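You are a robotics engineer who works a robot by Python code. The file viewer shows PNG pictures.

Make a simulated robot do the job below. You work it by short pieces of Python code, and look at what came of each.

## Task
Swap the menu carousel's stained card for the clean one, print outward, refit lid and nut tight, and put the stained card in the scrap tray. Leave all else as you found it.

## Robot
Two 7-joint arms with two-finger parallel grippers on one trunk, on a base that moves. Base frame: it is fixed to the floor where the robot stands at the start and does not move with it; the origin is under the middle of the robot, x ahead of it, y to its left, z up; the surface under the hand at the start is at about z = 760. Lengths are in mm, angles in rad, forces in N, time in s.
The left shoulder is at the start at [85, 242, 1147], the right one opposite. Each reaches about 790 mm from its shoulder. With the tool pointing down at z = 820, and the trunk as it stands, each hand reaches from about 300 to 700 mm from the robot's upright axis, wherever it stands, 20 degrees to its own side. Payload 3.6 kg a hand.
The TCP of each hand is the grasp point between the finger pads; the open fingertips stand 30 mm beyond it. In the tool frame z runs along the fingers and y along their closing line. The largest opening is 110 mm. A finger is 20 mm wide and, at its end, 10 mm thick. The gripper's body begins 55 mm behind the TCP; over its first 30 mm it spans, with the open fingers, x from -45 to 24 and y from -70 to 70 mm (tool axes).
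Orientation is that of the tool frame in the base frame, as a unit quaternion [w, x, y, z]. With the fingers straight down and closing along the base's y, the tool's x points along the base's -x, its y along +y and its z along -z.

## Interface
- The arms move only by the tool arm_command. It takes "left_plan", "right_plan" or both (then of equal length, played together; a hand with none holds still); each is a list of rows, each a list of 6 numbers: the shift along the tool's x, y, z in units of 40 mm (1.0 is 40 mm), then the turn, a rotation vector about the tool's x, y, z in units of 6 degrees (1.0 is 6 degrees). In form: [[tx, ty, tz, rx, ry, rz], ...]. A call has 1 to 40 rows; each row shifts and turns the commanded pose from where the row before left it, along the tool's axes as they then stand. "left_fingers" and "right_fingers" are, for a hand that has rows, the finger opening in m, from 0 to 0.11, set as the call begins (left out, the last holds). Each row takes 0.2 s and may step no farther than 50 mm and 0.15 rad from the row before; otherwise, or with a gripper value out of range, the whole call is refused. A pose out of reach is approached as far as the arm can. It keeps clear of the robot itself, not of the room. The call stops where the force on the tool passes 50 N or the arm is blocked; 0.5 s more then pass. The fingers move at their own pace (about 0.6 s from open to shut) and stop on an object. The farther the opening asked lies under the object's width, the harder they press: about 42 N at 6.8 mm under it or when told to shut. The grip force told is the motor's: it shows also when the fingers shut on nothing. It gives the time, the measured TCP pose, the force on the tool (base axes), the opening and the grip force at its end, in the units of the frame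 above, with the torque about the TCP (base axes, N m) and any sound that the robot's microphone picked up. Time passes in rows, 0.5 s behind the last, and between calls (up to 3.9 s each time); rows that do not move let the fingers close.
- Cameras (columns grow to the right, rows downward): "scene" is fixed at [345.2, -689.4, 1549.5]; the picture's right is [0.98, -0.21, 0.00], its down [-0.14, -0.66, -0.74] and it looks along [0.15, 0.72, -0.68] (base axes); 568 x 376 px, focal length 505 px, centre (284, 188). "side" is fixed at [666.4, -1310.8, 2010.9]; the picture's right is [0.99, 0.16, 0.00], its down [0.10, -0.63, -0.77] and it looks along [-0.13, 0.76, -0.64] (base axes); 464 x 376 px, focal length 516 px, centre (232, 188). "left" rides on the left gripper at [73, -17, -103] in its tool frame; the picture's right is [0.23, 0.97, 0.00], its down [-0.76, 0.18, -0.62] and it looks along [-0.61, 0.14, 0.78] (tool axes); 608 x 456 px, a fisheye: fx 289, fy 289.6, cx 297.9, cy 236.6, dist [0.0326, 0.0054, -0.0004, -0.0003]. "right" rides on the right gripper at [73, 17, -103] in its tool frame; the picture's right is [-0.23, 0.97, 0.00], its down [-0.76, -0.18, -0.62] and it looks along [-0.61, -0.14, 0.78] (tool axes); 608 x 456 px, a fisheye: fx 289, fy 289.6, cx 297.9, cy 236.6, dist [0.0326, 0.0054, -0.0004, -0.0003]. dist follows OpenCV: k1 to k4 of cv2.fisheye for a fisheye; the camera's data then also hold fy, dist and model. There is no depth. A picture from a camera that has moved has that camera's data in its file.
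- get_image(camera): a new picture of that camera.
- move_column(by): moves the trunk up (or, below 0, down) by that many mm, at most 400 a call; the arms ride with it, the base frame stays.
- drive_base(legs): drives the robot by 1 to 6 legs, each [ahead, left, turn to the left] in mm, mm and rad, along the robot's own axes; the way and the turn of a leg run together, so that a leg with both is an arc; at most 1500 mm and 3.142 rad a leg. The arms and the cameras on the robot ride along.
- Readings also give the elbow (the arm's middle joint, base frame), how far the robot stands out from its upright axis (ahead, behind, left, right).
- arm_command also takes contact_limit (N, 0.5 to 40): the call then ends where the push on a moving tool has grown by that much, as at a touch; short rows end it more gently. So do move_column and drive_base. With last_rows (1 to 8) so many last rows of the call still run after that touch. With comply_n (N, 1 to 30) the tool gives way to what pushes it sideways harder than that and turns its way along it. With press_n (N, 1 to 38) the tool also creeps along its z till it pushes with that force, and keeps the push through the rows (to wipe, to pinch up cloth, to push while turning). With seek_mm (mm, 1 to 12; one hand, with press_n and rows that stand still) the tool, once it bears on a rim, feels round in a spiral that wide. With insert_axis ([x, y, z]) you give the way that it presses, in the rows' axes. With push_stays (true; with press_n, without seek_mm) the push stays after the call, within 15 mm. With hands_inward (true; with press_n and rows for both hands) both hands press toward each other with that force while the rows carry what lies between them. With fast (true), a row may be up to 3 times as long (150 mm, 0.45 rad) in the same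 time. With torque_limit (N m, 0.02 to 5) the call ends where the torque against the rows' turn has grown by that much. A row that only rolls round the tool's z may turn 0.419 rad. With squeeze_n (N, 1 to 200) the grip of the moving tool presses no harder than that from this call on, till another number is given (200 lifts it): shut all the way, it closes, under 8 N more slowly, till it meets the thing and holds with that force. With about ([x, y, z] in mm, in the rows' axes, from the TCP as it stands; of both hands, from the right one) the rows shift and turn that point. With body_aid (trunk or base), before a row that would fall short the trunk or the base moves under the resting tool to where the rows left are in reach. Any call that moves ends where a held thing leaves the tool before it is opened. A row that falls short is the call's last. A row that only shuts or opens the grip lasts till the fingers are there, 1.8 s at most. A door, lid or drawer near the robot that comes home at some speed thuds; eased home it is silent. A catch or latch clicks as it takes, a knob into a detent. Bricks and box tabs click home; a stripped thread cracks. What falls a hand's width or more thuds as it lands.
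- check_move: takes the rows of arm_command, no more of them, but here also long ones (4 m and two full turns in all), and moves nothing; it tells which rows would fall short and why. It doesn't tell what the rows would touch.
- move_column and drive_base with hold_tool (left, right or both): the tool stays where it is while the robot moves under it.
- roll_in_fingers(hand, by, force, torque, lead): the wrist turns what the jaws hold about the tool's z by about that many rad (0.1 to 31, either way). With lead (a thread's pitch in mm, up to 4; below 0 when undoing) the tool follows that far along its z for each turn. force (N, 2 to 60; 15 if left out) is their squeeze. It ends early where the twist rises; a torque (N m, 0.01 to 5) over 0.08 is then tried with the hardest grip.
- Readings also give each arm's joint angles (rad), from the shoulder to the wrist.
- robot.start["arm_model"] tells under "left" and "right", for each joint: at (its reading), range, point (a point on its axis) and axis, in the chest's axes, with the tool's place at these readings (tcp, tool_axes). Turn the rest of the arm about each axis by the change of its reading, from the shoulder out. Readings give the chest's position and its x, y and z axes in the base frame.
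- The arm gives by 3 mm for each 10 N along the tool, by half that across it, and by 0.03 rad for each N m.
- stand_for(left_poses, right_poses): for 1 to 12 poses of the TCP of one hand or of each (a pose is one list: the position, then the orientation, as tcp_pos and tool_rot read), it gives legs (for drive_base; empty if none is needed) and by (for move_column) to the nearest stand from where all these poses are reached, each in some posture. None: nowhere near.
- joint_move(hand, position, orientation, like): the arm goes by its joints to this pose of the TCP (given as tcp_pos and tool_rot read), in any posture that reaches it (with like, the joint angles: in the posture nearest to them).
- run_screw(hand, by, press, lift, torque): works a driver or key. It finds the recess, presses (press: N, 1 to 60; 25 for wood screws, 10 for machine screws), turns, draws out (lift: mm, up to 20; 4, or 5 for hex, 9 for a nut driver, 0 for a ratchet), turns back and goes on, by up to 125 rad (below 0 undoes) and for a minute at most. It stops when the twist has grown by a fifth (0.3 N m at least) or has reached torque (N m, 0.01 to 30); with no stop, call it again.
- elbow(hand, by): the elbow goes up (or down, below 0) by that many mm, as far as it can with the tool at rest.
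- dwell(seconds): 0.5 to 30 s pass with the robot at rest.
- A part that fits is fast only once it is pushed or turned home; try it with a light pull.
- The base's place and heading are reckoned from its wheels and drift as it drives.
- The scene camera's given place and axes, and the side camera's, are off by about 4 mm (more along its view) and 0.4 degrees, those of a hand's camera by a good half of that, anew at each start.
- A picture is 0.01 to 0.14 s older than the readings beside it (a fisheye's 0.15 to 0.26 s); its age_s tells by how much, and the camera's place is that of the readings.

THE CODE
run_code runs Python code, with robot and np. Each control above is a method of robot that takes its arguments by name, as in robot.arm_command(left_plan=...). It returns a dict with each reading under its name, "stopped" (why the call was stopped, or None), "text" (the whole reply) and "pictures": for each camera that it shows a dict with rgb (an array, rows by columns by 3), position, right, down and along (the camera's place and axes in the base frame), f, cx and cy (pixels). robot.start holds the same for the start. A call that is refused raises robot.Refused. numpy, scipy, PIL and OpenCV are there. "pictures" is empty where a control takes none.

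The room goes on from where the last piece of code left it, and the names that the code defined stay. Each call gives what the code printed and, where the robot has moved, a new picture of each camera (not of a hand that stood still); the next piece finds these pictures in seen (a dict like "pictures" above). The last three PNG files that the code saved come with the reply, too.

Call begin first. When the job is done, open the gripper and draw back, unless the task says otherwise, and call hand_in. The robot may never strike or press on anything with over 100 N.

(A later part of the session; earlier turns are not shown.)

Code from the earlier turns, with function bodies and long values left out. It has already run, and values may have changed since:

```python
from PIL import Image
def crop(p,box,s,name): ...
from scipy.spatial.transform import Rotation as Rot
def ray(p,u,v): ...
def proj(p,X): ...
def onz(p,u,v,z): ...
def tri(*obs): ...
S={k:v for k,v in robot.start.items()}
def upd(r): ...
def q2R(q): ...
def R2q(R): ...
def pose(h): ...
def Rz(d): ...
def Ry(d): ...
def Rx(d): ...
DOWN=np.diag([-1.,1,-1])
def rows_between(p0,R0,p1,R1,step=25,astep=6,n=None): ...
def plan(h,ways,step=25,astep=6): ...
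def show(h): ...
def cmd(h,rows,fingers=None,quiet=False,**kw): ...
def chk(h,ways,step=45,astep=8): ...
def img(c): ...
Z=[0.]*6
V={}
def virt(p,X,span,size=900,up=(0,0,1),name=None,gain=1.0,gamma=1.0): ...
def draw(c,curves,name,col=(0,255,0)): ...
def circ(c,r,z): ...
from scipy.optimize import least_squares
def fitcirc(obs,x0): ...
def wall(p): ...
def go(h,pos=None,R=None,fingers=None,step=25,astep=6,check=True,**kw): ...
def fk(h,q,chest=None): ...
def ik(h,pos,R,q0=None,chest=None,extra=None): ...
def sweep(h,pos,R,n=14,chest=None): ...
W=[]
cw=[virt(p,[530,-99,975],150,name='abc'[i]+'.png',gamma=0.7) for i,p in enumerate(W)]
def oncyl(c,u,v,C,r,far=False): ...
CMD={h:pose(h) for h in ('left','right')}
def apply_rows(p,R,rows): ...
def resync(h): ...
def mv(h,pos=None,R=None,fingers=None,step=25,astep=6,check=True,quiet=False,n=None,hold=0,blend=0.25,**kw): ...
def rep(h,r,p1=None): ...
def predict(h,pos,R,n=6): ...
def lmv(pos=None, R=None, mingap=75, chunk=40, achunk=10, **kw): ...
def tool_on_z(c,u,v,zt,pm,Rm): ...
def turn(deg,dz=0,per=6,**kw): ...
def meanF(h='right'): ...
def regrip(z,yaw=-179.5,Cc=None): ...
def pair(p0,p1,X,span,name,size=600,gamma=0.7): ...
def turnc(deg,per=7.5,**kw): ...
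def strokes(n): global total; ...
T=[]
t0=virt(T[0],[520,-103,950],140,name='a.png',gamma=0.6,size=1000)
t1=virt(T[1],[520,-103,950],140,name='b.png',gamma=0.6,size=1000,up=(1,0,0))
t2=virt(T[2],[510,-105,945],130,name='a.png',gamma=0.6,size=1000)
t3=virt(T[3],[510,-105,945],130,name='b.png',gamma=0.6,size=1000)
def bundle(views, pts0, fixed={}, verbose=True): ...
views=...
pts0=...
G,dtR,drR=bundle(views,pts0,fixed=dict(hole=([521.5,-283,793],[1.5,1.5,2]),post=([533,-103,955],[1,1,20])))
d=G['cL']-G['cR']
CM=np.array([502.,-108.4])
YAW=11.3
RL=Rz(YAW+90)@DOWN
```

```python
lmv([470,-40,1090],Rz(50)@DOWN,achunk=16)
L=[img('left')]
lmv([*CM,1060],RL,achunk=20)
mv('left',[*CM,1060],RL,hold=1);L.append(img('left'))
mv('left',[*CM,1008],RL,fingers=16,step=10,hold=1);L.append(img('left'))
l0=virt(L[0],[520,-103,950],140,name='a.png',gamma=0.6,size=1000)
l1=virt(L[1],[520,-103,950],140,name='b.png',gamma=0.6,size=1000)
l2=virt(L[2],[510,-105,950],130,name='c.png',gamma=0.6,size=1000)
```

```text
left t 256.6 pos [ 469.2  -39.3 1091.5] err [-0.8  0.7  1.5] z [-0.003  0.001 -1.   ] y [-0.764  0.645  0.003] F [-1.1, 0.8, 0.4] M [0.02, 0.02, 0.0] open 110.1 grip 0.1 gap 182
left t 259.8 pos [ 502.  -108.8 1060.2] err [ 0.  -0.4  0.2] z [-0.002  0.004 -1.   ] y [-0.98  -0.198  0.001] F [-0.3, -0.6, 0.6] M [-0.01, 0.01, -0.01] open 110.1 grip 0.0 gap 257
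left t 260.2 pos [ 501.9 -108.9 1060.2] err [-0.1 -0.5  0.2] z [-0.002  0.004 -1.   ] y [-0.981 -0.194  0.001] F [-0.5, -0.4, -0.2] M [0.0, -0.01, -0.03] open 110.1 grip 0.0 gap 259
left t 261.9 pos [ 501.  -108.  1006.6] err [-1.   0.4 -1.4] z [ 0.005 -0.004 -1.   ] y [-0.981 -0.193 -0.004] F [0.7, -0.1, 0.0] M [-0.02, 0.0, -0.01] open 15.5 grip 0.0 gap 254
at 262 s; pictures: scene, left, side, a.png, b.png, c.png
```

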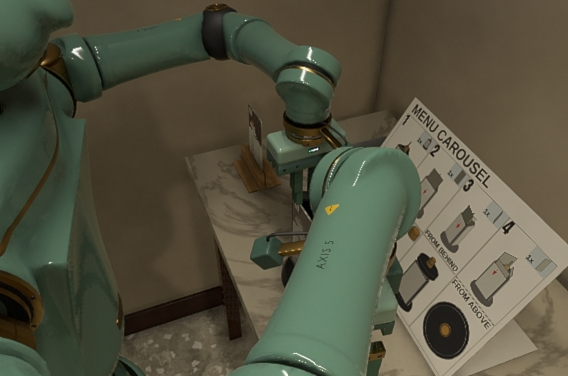

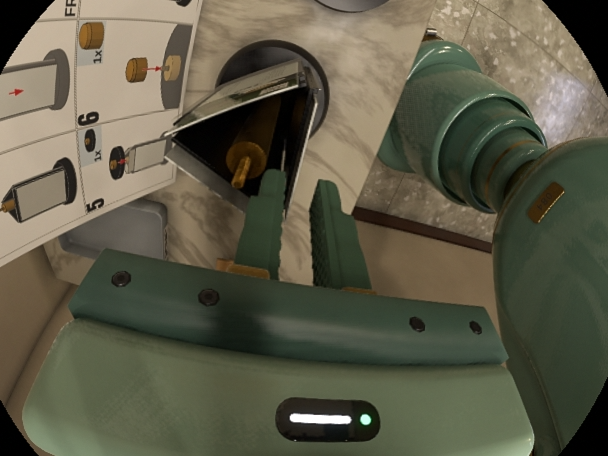

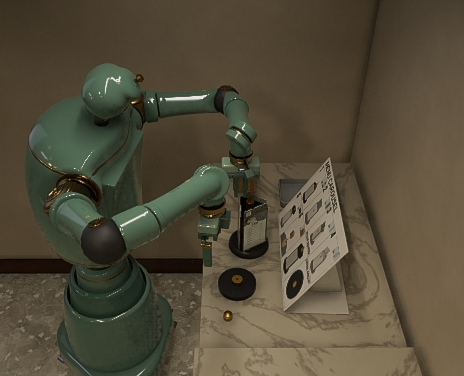

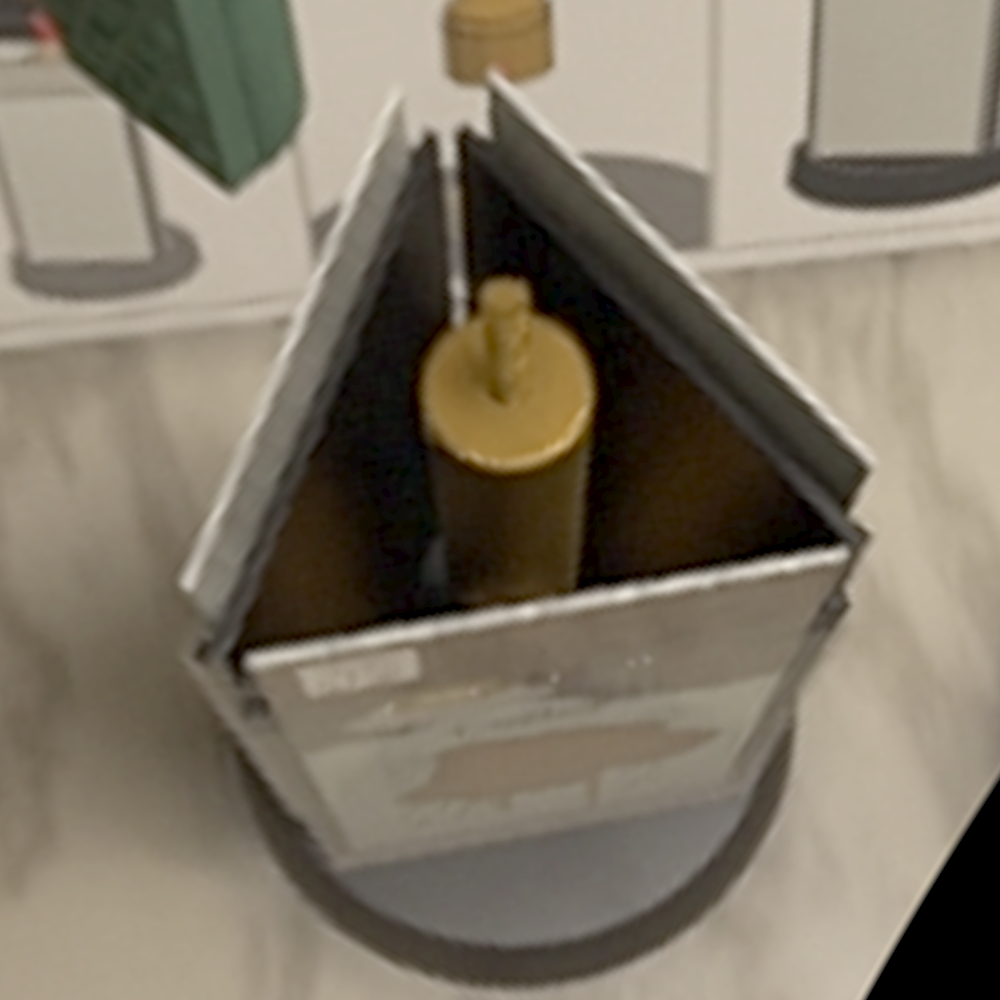

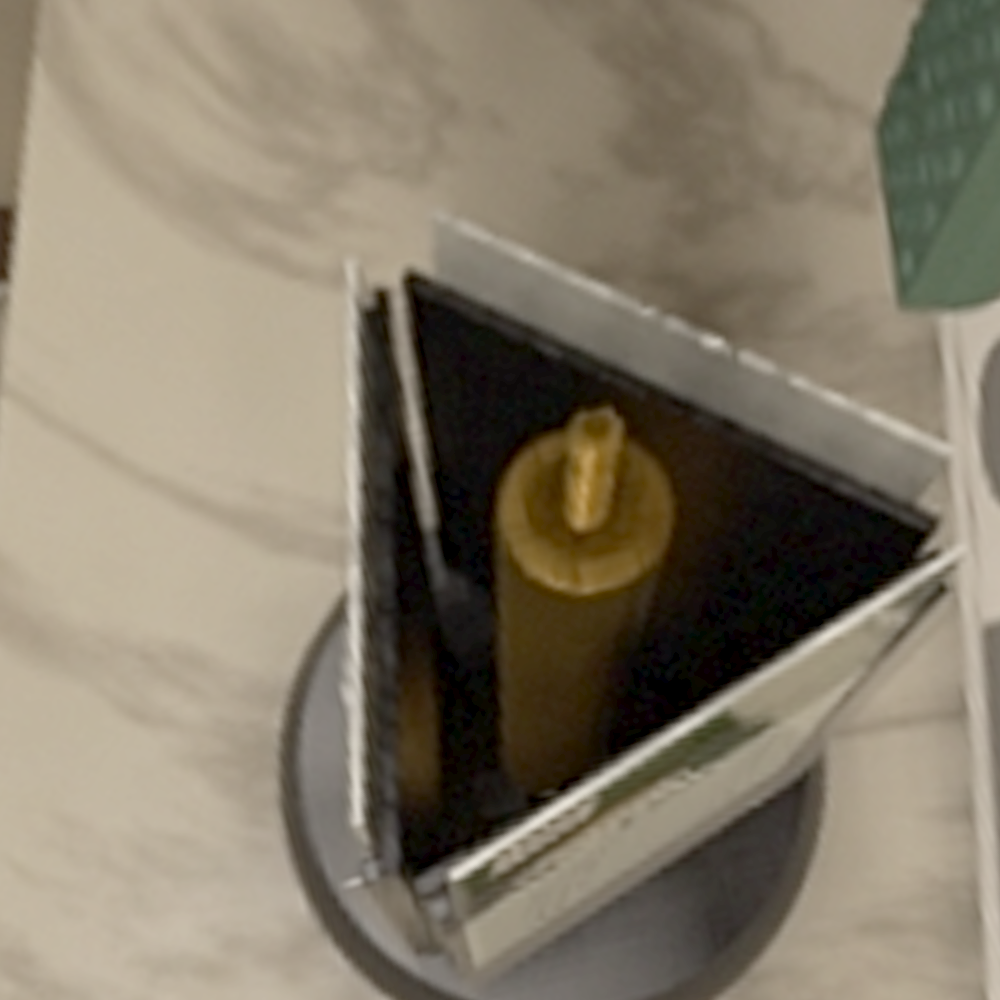

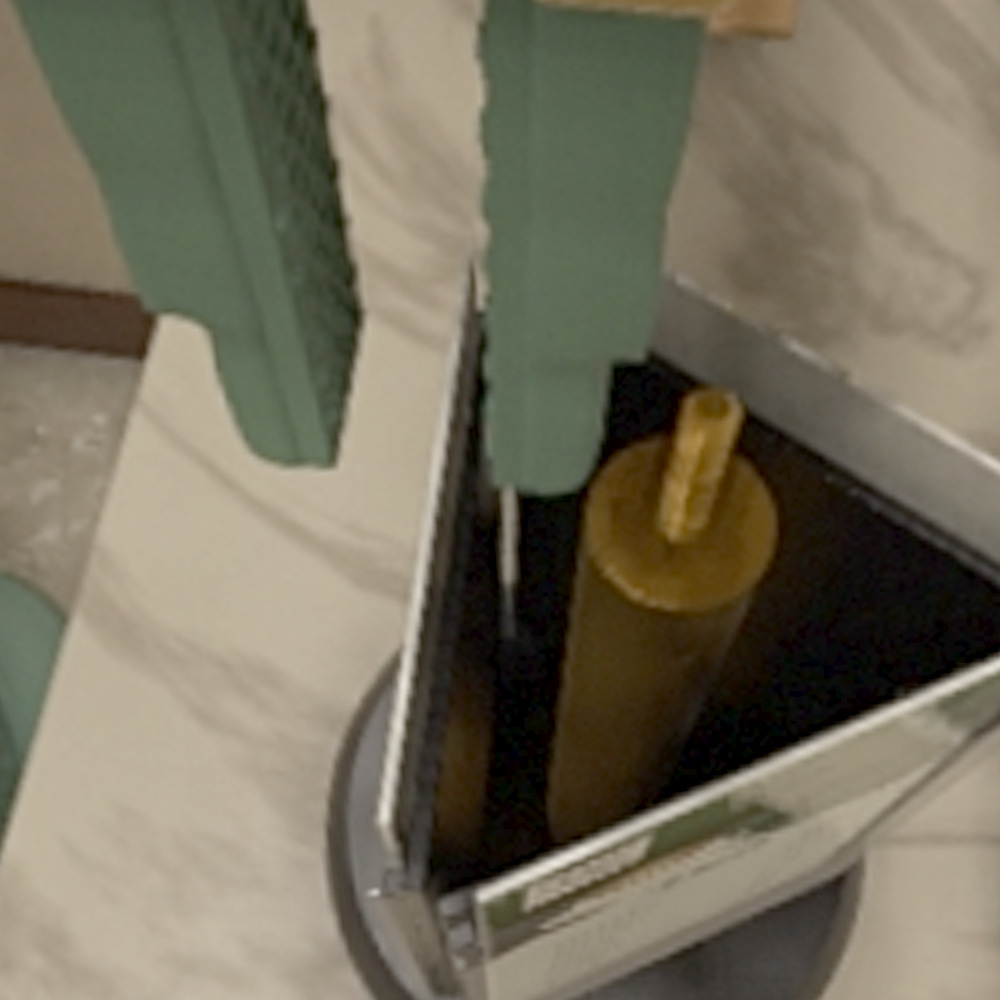

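```python
viewsL=[(L[0],l0,dict(cL=(246,662),cR=(848,552),post=(509,391),rod=(505,298),aN=(187,585),aF=(398,92),bF=(495,70),bN=(868,462))),
(L[1],l1,dict(cL=(352,262),cR=(358,825),post=(586,512),rod=(597,424),aN=(440,218),bF=(962,550),bN=(452,876))),
(L[2],l2,dict(cL=(474,259),cR=(386,830),post=(680,522),rod=(713,406),bN=(478,888)))]
p0_={k:G[k] for k in ('cL','cR','post','rod','aN','aF','bF','bN')}
GL,dtL,drL=bundle(viewsL,p0_,fixed={k:(G[k],[1.2,1.2,2]) for k in ('cL','cR','post','rod','aN','bN')})
d=GL['cL']-GL['cR'];print('card width',np.linalg.norm(d),'yaw',np.degrees(np.arctan2(-d[0],d[1])),'mid',(GL['cL']+GL['cR'])/2)
pm,Rm=pose('left')
for n,uv,zt in [('fa',(335,467),30),('fb',(492,486),30),('cL',(474,259),51),('cR',(386,830),51)]:
    print(n,tool_on_z(l2,*uv,zt,pm,Rm))
print('cam in tool',Rm.T@(L[2]['position']-pm))
```

```text
cost 10.598915789951443 dt [-0.372  1.68  -0.82 ] dr deg [-0.116  0.019  0.076]
cL [494.302 -68.288 953.065]
cR [ 510.366 -148.894  956.651]
post [ 532.813 -102.492  958.115]
rod [ 532.728 -102.242  988.008]
aN [504.876 -59.359 954.829]
aF [748.019 -63.372 680.51 ]
bF [583.889 -99.832 957.415]
bN [ 522.833 -152.413  958.262]
card width 82.2693997697106 yaw 11.270981765732502 mid [ 502.334 -108.591  954.858]
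fa [ 9.036  7.704 30.   ]
fb [ 9.372 -9.664 30.   ]
cL [-34.635  -1.776  51.   ]
cR [43.386 -1.505 51.   ]
cam in tool [  72.904  -18.359 -102.894]
at 262 s; pictures: none, as the robot has not moved
```

```python
def corr(p,h):
    dt,dr=(dtL,drL) if h=='left' else (dtR,drR)
    Rc=np.array([p['right'],p['down'],p['along']]).T;q=dict(p);q['position']=p['position']+Rc@dt
    Rc=Rc@Rot.from_rotvec(dr).as_matrix();q['right'],q['down'],q['along']=Rc.T;return q
def im(h): return corr(img(h),h)
print('spacer -y',tri((l0,835,605),(l1,368,878),(l2,388,888)),' card corner',tri((l0,848,552),(l1,358,825),(l2,386,830)))
print('spacer +y',tri((t0,207,690),(t2,600,820),(t3,528,840)),' card corner',tri((t0,192,645),(t2,615,765),(t3,536,797)))
mv('left',[502.3,-108.5,990],RL,step=5,contact_limit=3,fingers=14)
r=mv('left',[502.3,-108.5,974],RL,step=2,contact_limit=3)
p=im('left');virt(p,[505,-108,950],110,name='a.png',gamma=0.6)
p=im('right');virt(p,[505,-108,950],150,name='b.png',gamma=0.6)
```

```text
spacer -y (array([ 510.322, -153.706,  931.692]), [1.3, 1.6, 0.3])  card corner (array([ 510.656, -150.695,  957.302]), [0.9, 1.3, 0.6])
spacer +y (array([494.655, -64.883, 934.411]), [3.2, 1.5, 1.8])  card corner (array([494.872, -66.752, 958.095]), [2.1, 1.6, 1.4])
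left t 263.2 pos [ 502.5 -107.8  990.1] err [0.2 0.7 0.1] z [ 0.005 -0.004 -1.   ] y [-0.981 -0.193 -0.004] F [0.4, -0.2, -0.3] M [-0.02, -0.01, 0.0] open 13.7 grip 0.0 gap 249
left t 265.4 pos [ 503.3 -109.3  973.6] err [ 1.  -0.8 -0.4] z [ 0.005 -0.004 -1.   ] y [-0.981 -0.193 -0.004] F [-0.7, -1.0, 0.5] M [0.0, -0.02, 0.01] open 13.7 grip 0.0 gap 251
at 265 s; pictures: scene, left, side, a.png, b.png
```

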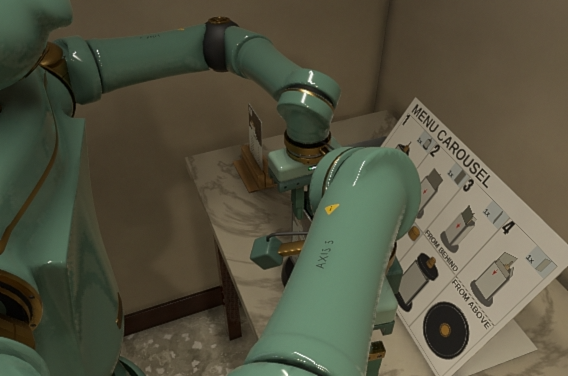

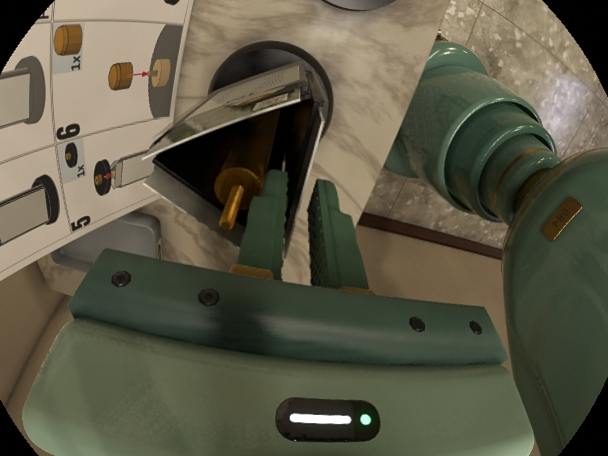

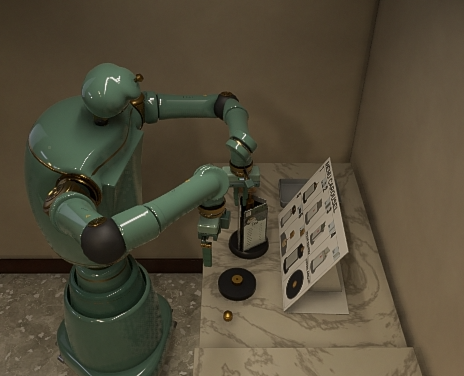

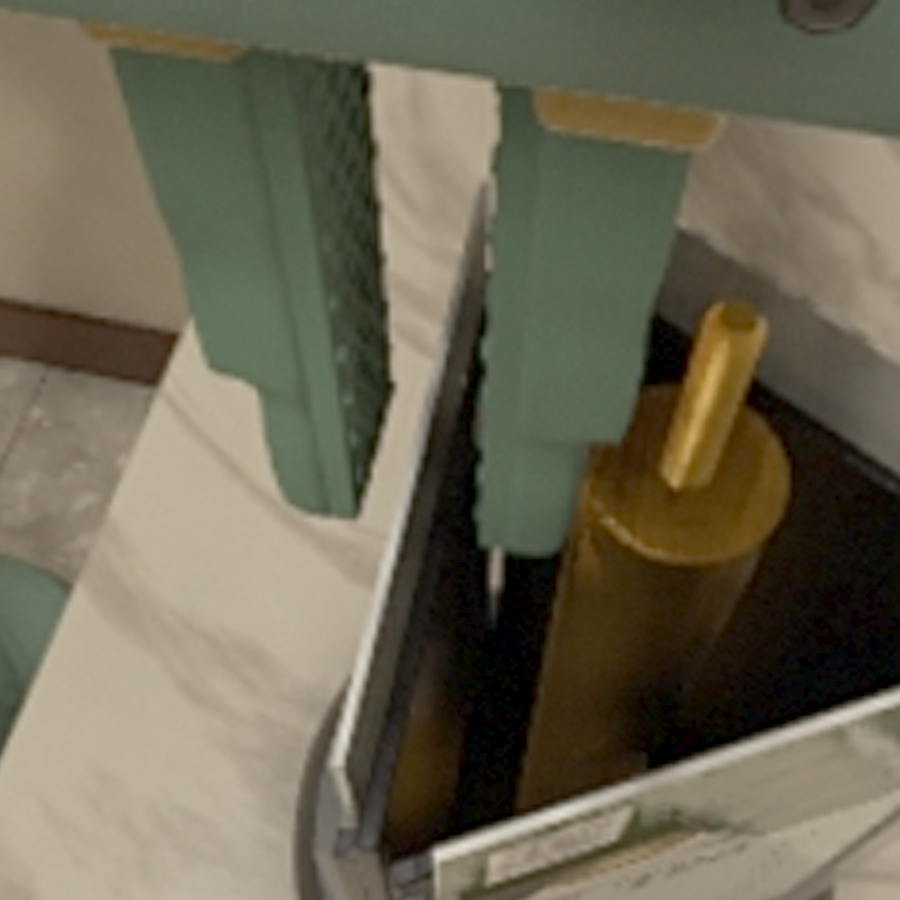

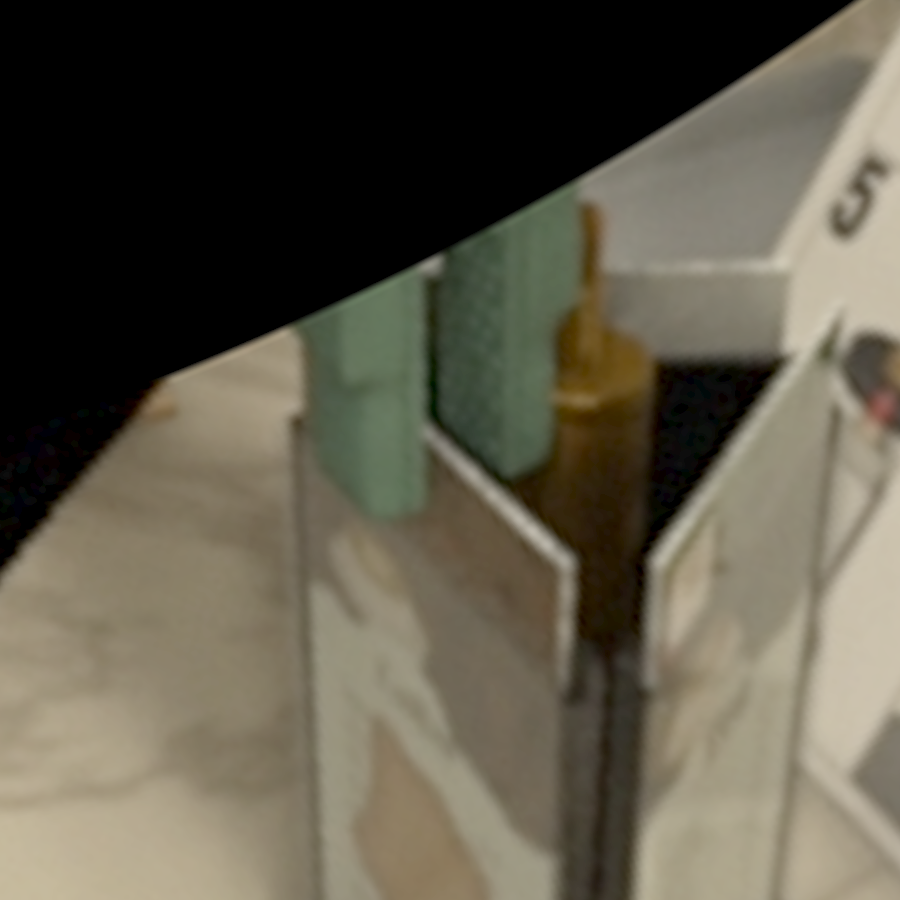

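```python
mv('left',[502.3,-108.5,974],RL,fingers=8,hold=2)
mv('left',[502.3,-108.5,970.5],RL,step=1.5,contact_limit=3)
r=cmd('left',[Z]*7,fingers=0,squeeze_n=25,quiet=True);rep('left',r);print(r.get('left_mean force'))
OLD=[dict(pose=pose('left'),img=im('left'),r=im('right'))]
p0,R0=CMD['left'];P_OLD=p0.copy();R_OLD=R0.copy()
r=mv('left',p0+[0,0,30],R0,step=3,contact_limit=5,hold=3);print(r.get('left_mean force'))
OLD.append(dict(pose=pose('left'),img=im('left'),r=im('right')))
virt(OLD[-1]['img'],[505,-108,945],110,name='a.png',gamma=0.6)
virt(OLD[-1]['r'],[505,-108,900],250,name='b.png',gamma=0.6)
```

```text
left t 266.1 pos [ 502.9 -109.1  973.6] err [ 0.6 -0.6 -0.4] z [-0.005 -0.003 -1.   ] y [-0.981 -0.194  0.006] F [0.5, 0.1, 0.0] M [-0.01, -0.01, 0.01] open 7.4 grip 0.2 gap 253
left t 267.1 pos [ 502.6 -108.9  970.8] err [ 0.3 -0.4  0.3] z [-0.005 -0.003 -1.   ] y [-0.981 -0.194  0.006] F [0.0, 0.0, -0.3] M [-0.03, -0.01, -0.02] open 7.4 grip 0.0 gap 251
left t 273.4 pos [ 503.1 -109.3  970.3]  z [-0.005  0.004 -1.   ] y [-0.981 -0.196  0.004] F [1.0, -0.2, -0.3] M [-0.01, 0.03, 0.04] open 0.7 grip 7.6 gap 250
[-0.04, 0.03, 0.04]
left t 276.2 pos [ 502.3 -107.6  998.9] err [-0.1  1.  -1.7] z [-0.005  0.007 -1.   ] y [-0.98  -0.197  0.004] F [-0.3, -0.1, 0.4] M [0.02, 0.04, 0.02] open 0.7 grip 7.4 gap 252
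[-0.57, 0.34, -0.08]
at 276 s; pictures: scene, left, side, a.png, b.png
```

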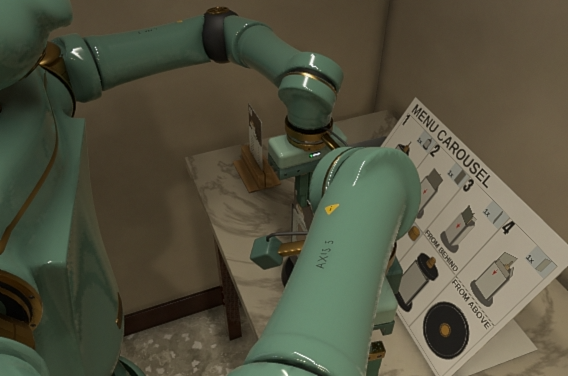

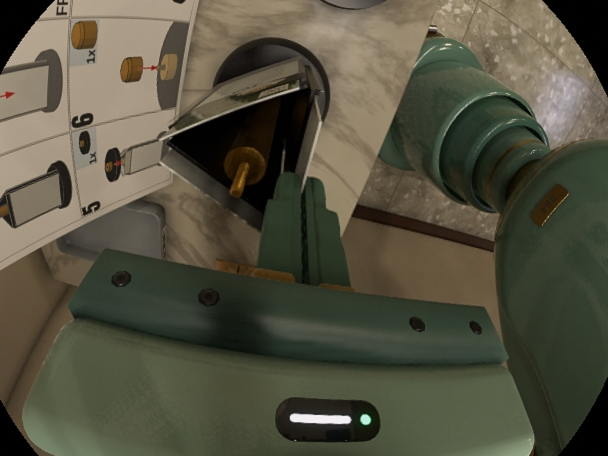

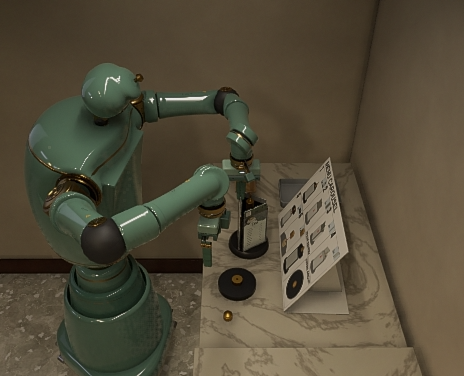

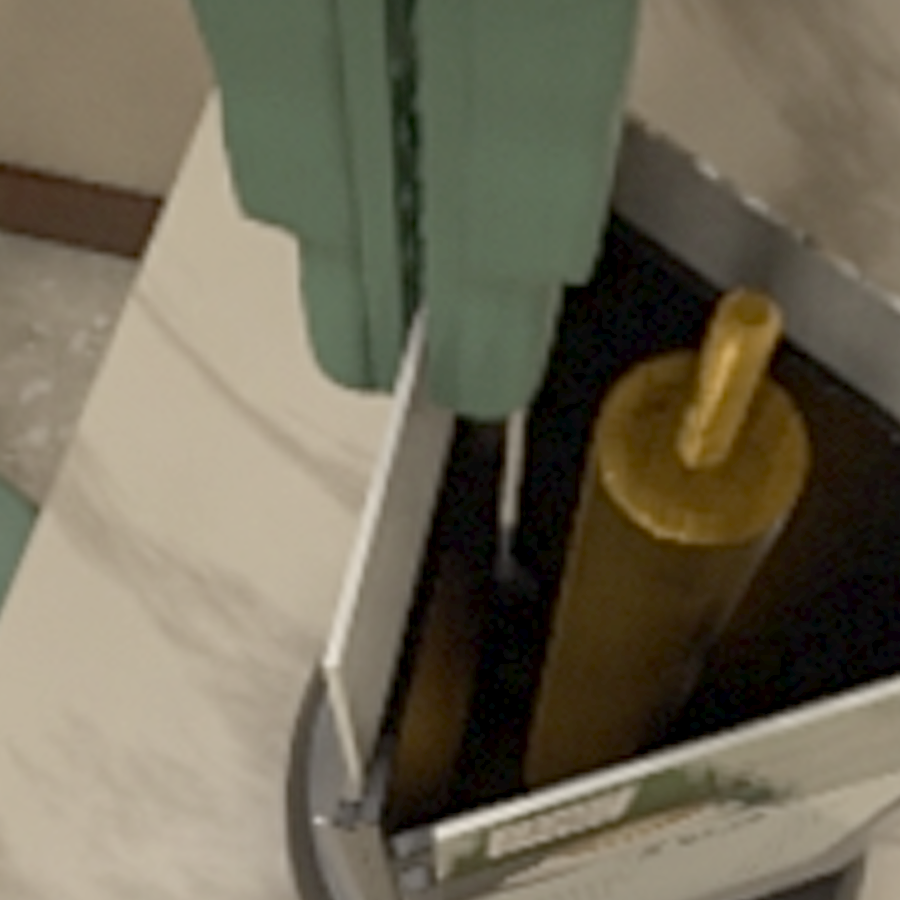

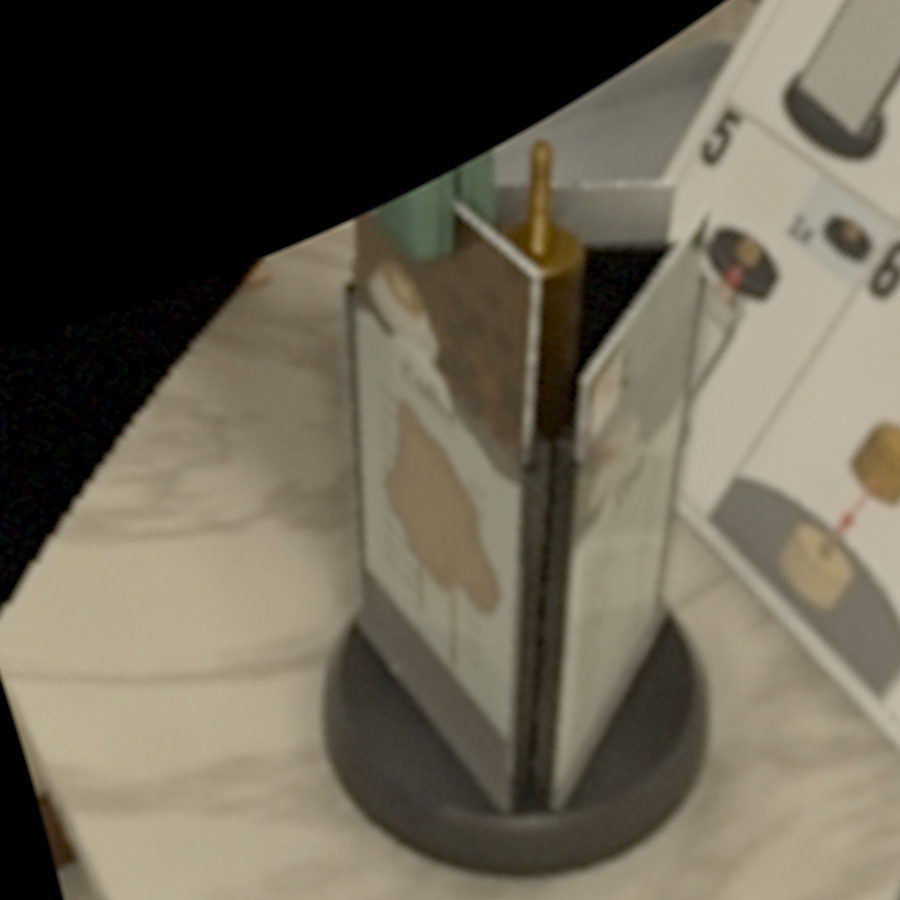

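```python
r=cmd('left',[Z]*4,fingers=0,squeeze_n=200,quiet=True);rep('left',r)
r=mv('left',P_OLD+[0,0,120],R_OLD,step=4,contact_limit=5,hold=3);print(r.get('left_mean force'))
OLD.append(dict(pose=pose('left'),img=im('left'),r=im('right')))
virt(OLD[-1]['r'],[505,-108,900],250,name='b.png',gamma=0.6)
ROBS=Rz(-78.7)@Ry(70)@DOWN;POBS=np.array([504.6,-208.3,905])
predict('right',POBS+[20,-100,40],ROBS)
print(robot.check_move(right_plan=rows_between(*CMD['right'],POBS+[20,-100,40],ROBS)+rows_between(POBS+[20,-100,40],ROBS,POBS,ROBS))['text'])
```

```text
left t 277.1 pos [ 502.3 -108.  1000.2]  z [ 0.003  0.003 -1.   ] y [-0.98  -0.197 -0.003] F [-0.8, -0.9, -0.3] M [-0.01, -0.01, 0.03] open 0.7 grip 7.4 gap 249
left t 282.5 pos [ 501.8 -109.5 1090.6] err [-0.6 -0.9  0. ] z [ 0.003  0.003 -1.   ] y [-0.98  -0.197 -0.003] F [-0.5, -0.4, -0.1] M [-0.01, 0.01, 0.0] open 0.7 grip 7.9 gap 258
[0.02, -0.14, -0.11]
   1 err 0.0 gap 1020 [ 318. -632. 1247.] [ 2.26  0.83 -1.94  1.86 -1.58  1.76 -2.56]
   2 err 0.0 gap 1021 [ 330. -631. 1220.] [ 2.12  0.83 -1.9   1.74 -1.42  1.69 -2.45]
   3 err 0.0 gap 1023 [ 337. -632. 1190.] [ 1.98  0.83 -1.85  1.65 -1.26  1.61 -2.34]
   4 err 0.0 gap 1026 [ 339. -634. 1159.] [ 1.84  0.84 -1.81  1.59 -1.08  1.49 -2.22]
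   5 err 0.0 gap 1028 [ 336. -636. 1128.] [ 1.7   0.86 -1.76  1.55 -0.89  1.35 -2.12]
   6 err 0.0 gap 1028 [ 330. -638. 1096.] [ 1.55  0.86 -1.7   1.54 -0.69  1.19 -2.03]
every row is in reach
at 283 s; pictures: scene, left, side, b.png
```

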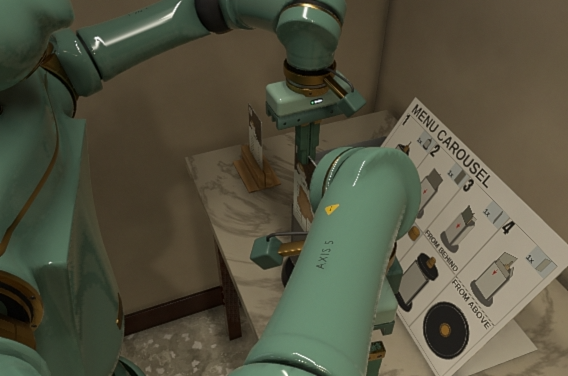

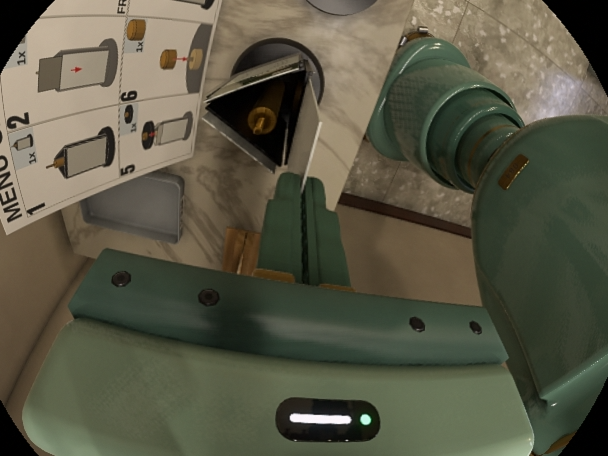

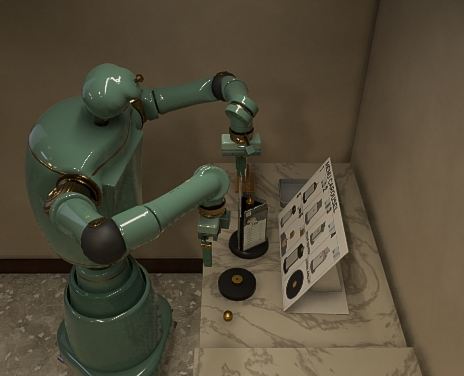

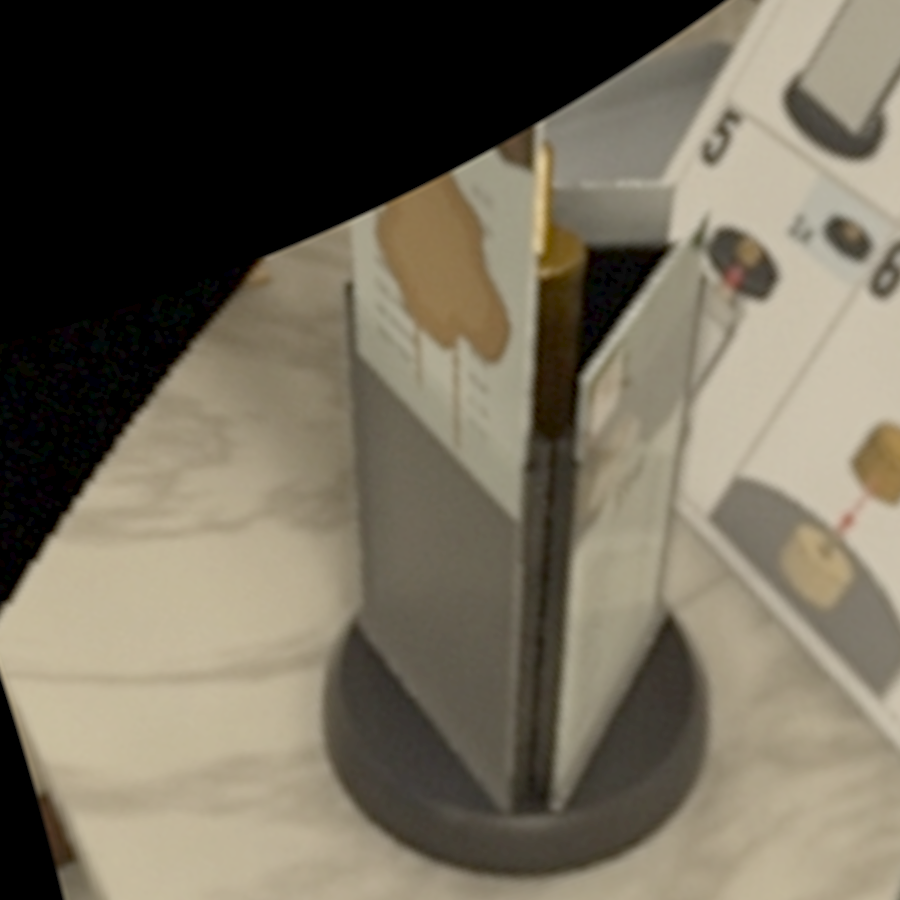

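```python
mv('right',POBS+[20,-110,50],ROBS,fingers=10,astep=6)
mv('right',POBS+[6,-30,5],ROBS,step=15)
mv('right',POBS,ROBS,step=6,contact_limit=3,hold=2)
RIMN=np.array([510.5,-151,932]);RIMC=np.array([502.3,-108.5,932])
p=im('right');OBS0=p
virt(p,[507,-130,935],80,name='a.png',gamma=0.6,size=1000)
print(S['right_elbow'],S['chest position'],S['left_tcp_pos'],S['left_ft_force'])
```

```text
right t 286.5 pos [ 525.9 -318.2  955.6] err [1.3 0.1 0.6] z [-0.183  0.921 -0.345] y [ 0.981  0.192 -0.009] F [-0.1, -1.2, 0.1] M [-0.03, 0.0, 0.0] open 10.0 grip 0.0 
right t 288.4 pos [ 507.5 -237.7  909.4] err [-3.1  0.6 -0.6] z [-0.183  0.923 -0.34 ] y [0.981 0.195 0.001] F [-0.4, -0.2, 0.6] M [-0.02, 0.0, -0.02] open 10.0 grip 0.1 
right t 290.1 pos [ 504.4 -210.5  906.6] err [-0.2 -2.2  1.6] z [-0.179  0.923 -0.34 ] y [0.982 0.191 0.002] F [0.6, 0.1, 0.3] M [0.02, 0.0, 0.01] open 10.0 grip 0.0 
[359.9, -592.0, 1061.4] [93.5, -176.8, 1150.9] [501.8, -109.5, 1090.5] [0.6, -0.9, -1.1]
at 290 s; pictures: scene, right, side, a.png
```

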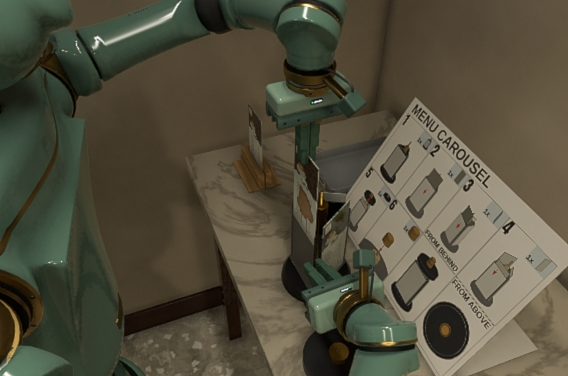

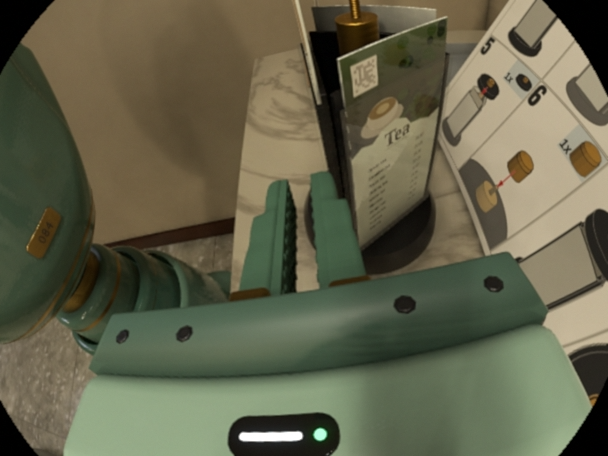

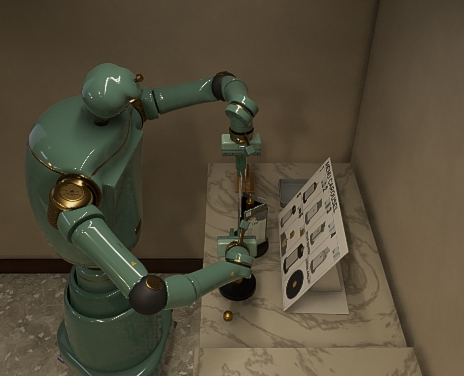

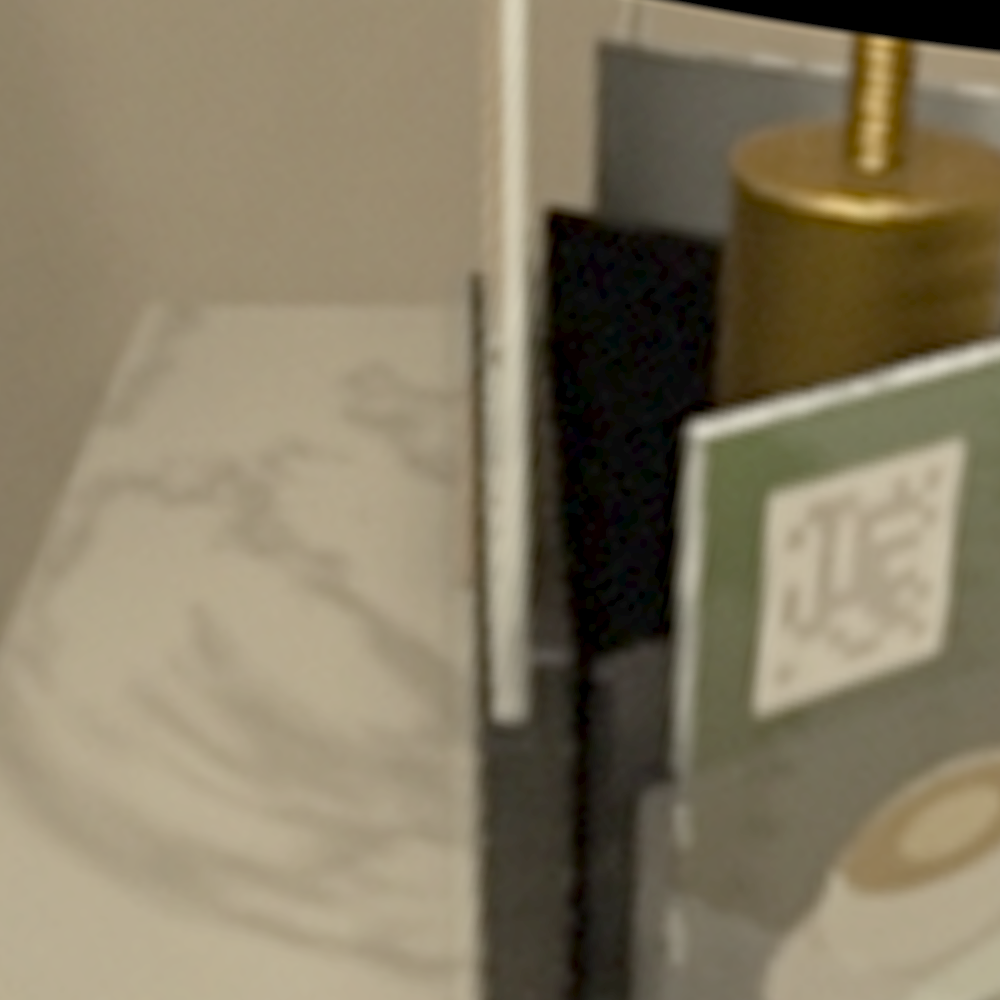

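```python
outs=[]
for dz in (143,151,159,175):
    r=mv('left',P_OLD+[0,0,dz],R_OLD,step=3,contact_limit=4,hold=2)
    OLD.append(dict(pose=pose('left'),img=im('left'),r=im('right')))
    outs.append(virt(OLD[-1]['r'],[507,-130,935],80,gamma=0.6,size=1000)['rgb'][:,330:680])
Image.fromarray(np.hstack(outs)).save('a.png')
Image.fromarray(np.hstack([virt(o['img'],[505,-115,935],120,gamma=0.6,size=900)['rgb'][:,275:625] for o in OLD[-4:]])).save('b.png')
```

```text
left t 292.3 pos [ 501.8 -108.5 1113.2] err [-0.6  0.1 -0.4] z [ 0.003  0.003 -1.   ] y [-0.981 -0.196 -0.003] F [-0.2, 0.5, -1.1] M [-0.01, 0.01, -0.01] open 0.7 grip 7.0 gap 260
left t 293.6 pos [ 502.4 -108.1 1122.7] err [0.  0.5 1.1] z [-0.001 -0.004 -1.   ] y [-0.981 -0.193  0.002] F [0.6, 0.7, 0.1] M [0.02, 0.01, 0.04] open 0.7 grip 7.5 gap 261
left t 294.8 pos [ 501.2 -108.  1128.9] err [-1.2  0.6 -0.7] z [-0.001 -0.004 -1.   ] y [-0.981 -0.193  0.002] F [0.4, 0.1, -0.6] M [0.01, -0.02, 0.05] open 0.7 grip 7.2 gap 261
left t 296.6 pos [ 504.1 -108.5 1145.4] err [ 1.7  0.1 -0.2] z [-0.001 -0.004 -1.   ] y [-0.981 -0.193  0.002] F [0.4, 0.2, -0.3] M [-0.03, -0.01, 0.01] open 0.7 grip 7.2 gap 262
at 297 s; pictures: scene, left, side, a.png, b.png
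```

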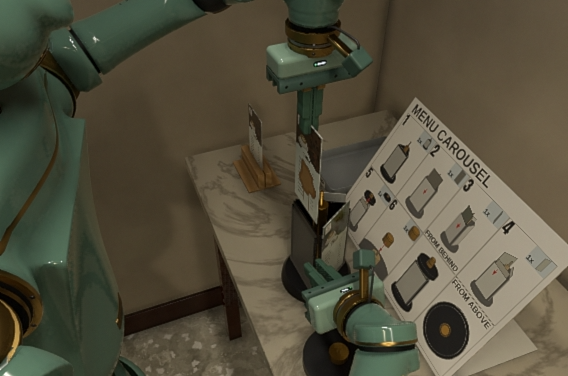

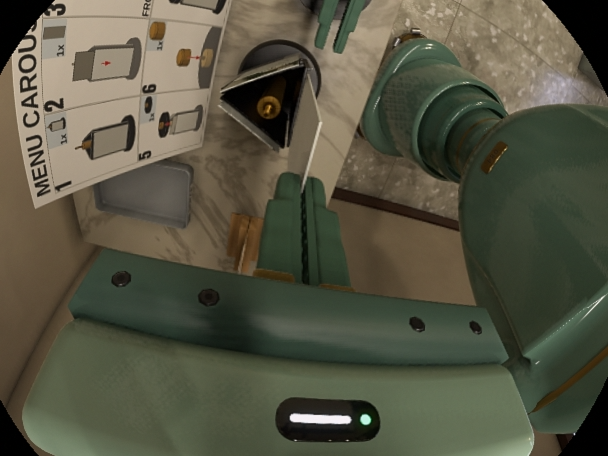

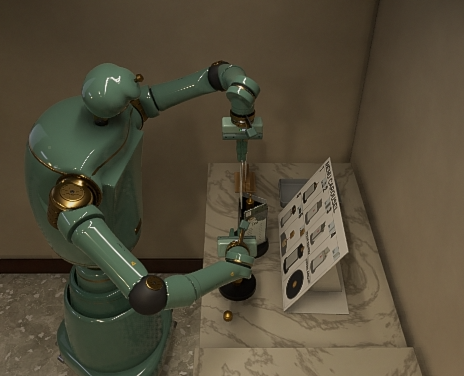

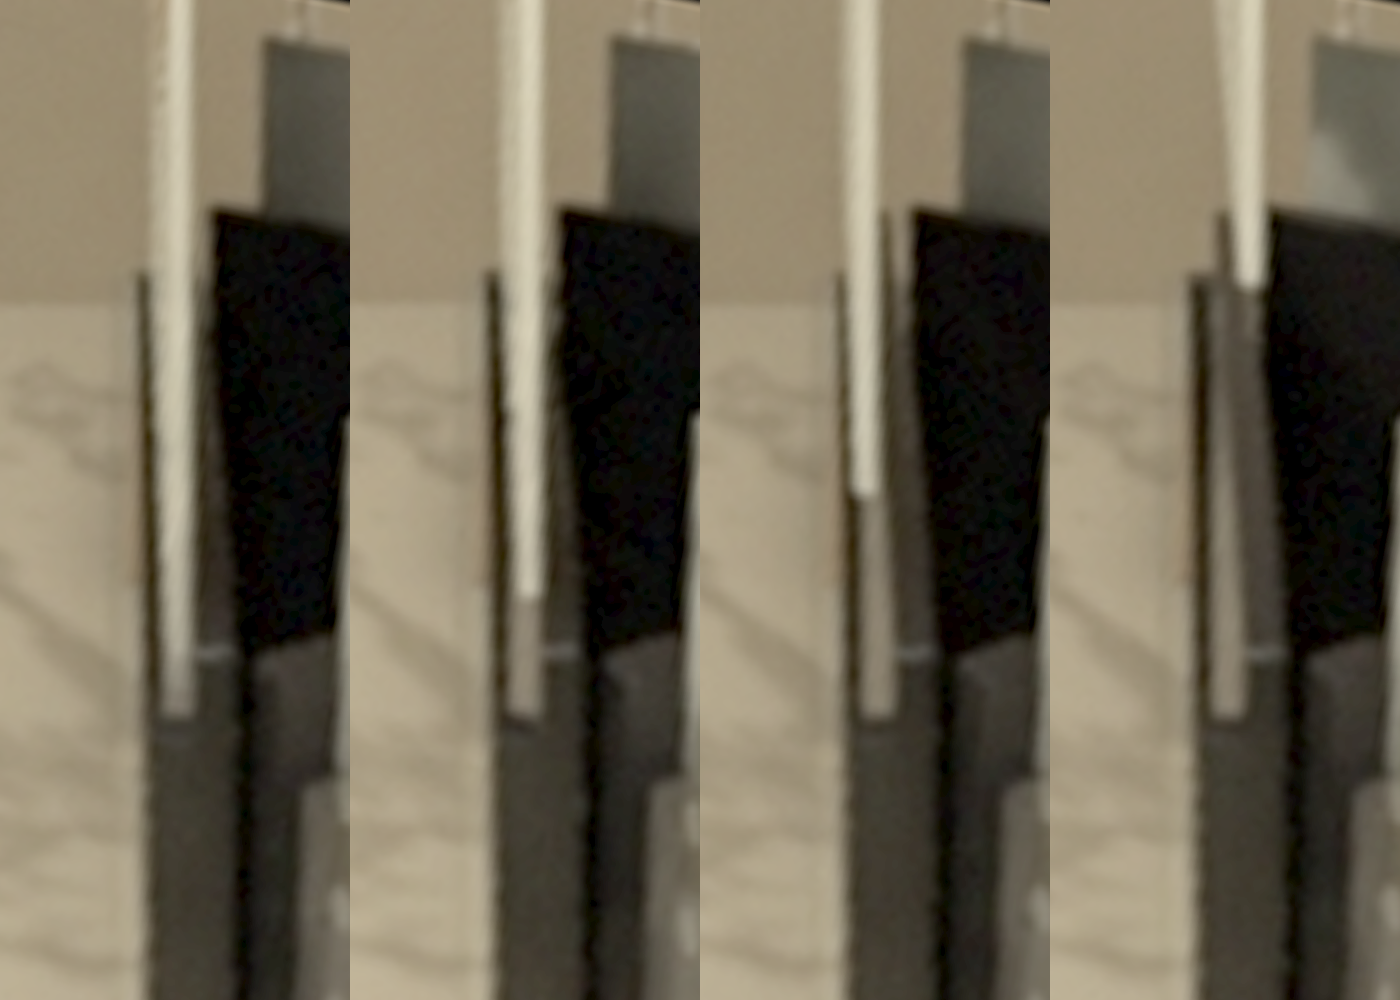

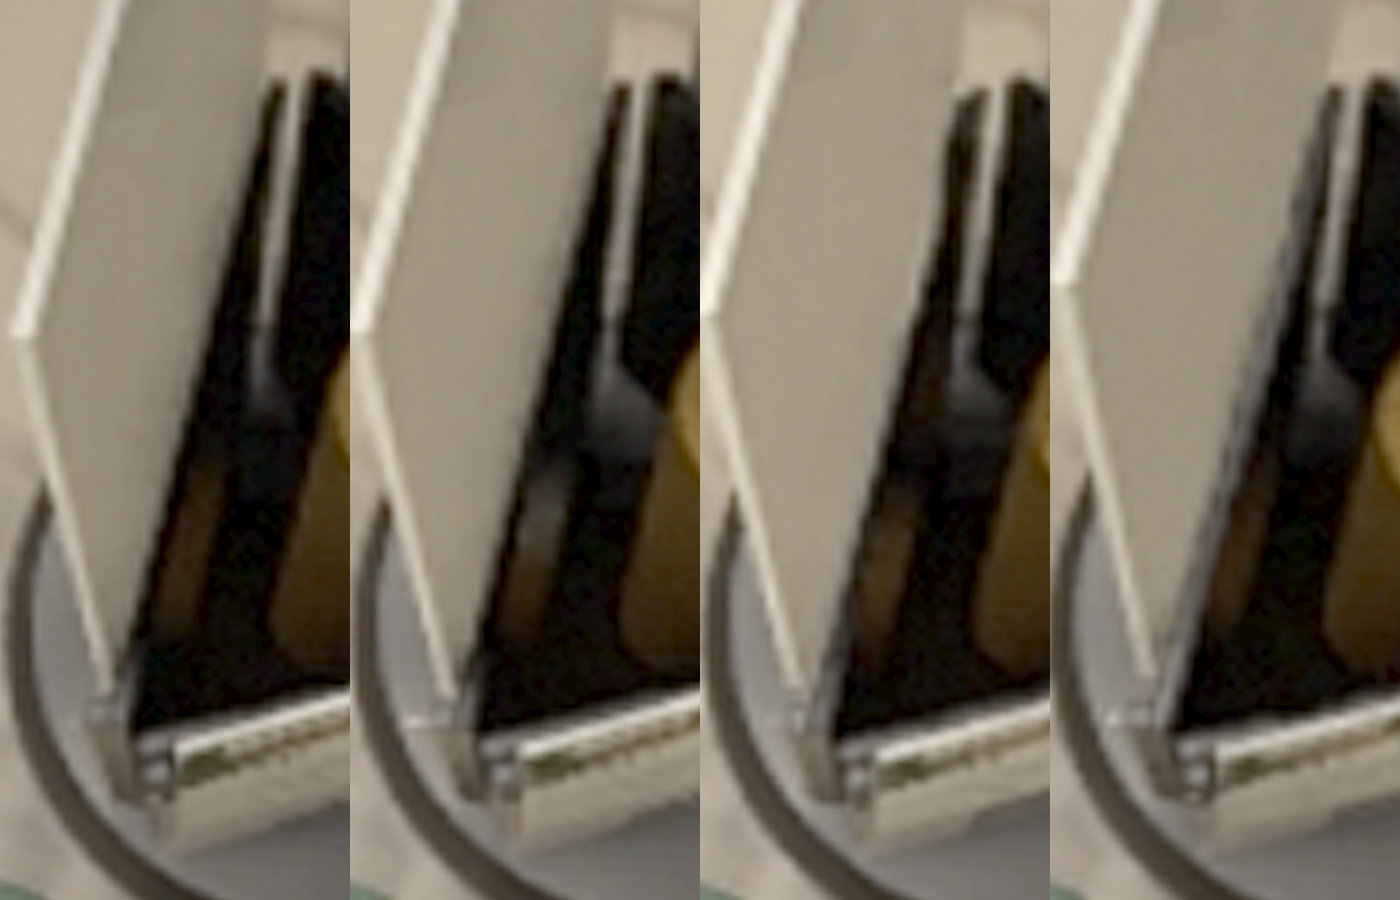

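```python
mv('right',POBS+[20,-110,40],ROBS)
mv('left',[495,-60,1180],RL,step=15,hold=1)
pl=im('left')
va=corr(V['l2'],'left');vb=corr(V['l3'],'left')
ya=virt(va,[690,180,775],300,name='a.png',gamma=0.7)
yb=virt(corr(T[1],'right'),[690,180,775],300,name='b.png',gamma=0.7)
yc=virt(pl,[690,180,775],300,name='c.png',gamma=0.7)
```

```text
right t 298.1 pos [ 525.7 -317.8  945.4] err [1.1 0.5 0.4] z [-0.182  0.923 -0.339] y [0.981 0.194 0.002] F [0.5, -0.5, -0.1] M [-0.01, 0.01, 0.0] open 10.0 grip 0.1 
left t 299.4 pos [ 494.1  -61.8 1179.4] err [-0.9 -1.8 -0.6] z [-0.006  0.005 -1.   ] y [-0.981 -0.194  0.005] F [-0.2, -1.0, 0.0] M [-0.01, 0.01, 0.02] open 0.7 grip 7.4 gap 226
at 299 s; pictures: scene, right, left, side, a.png, b.png, c.png
```

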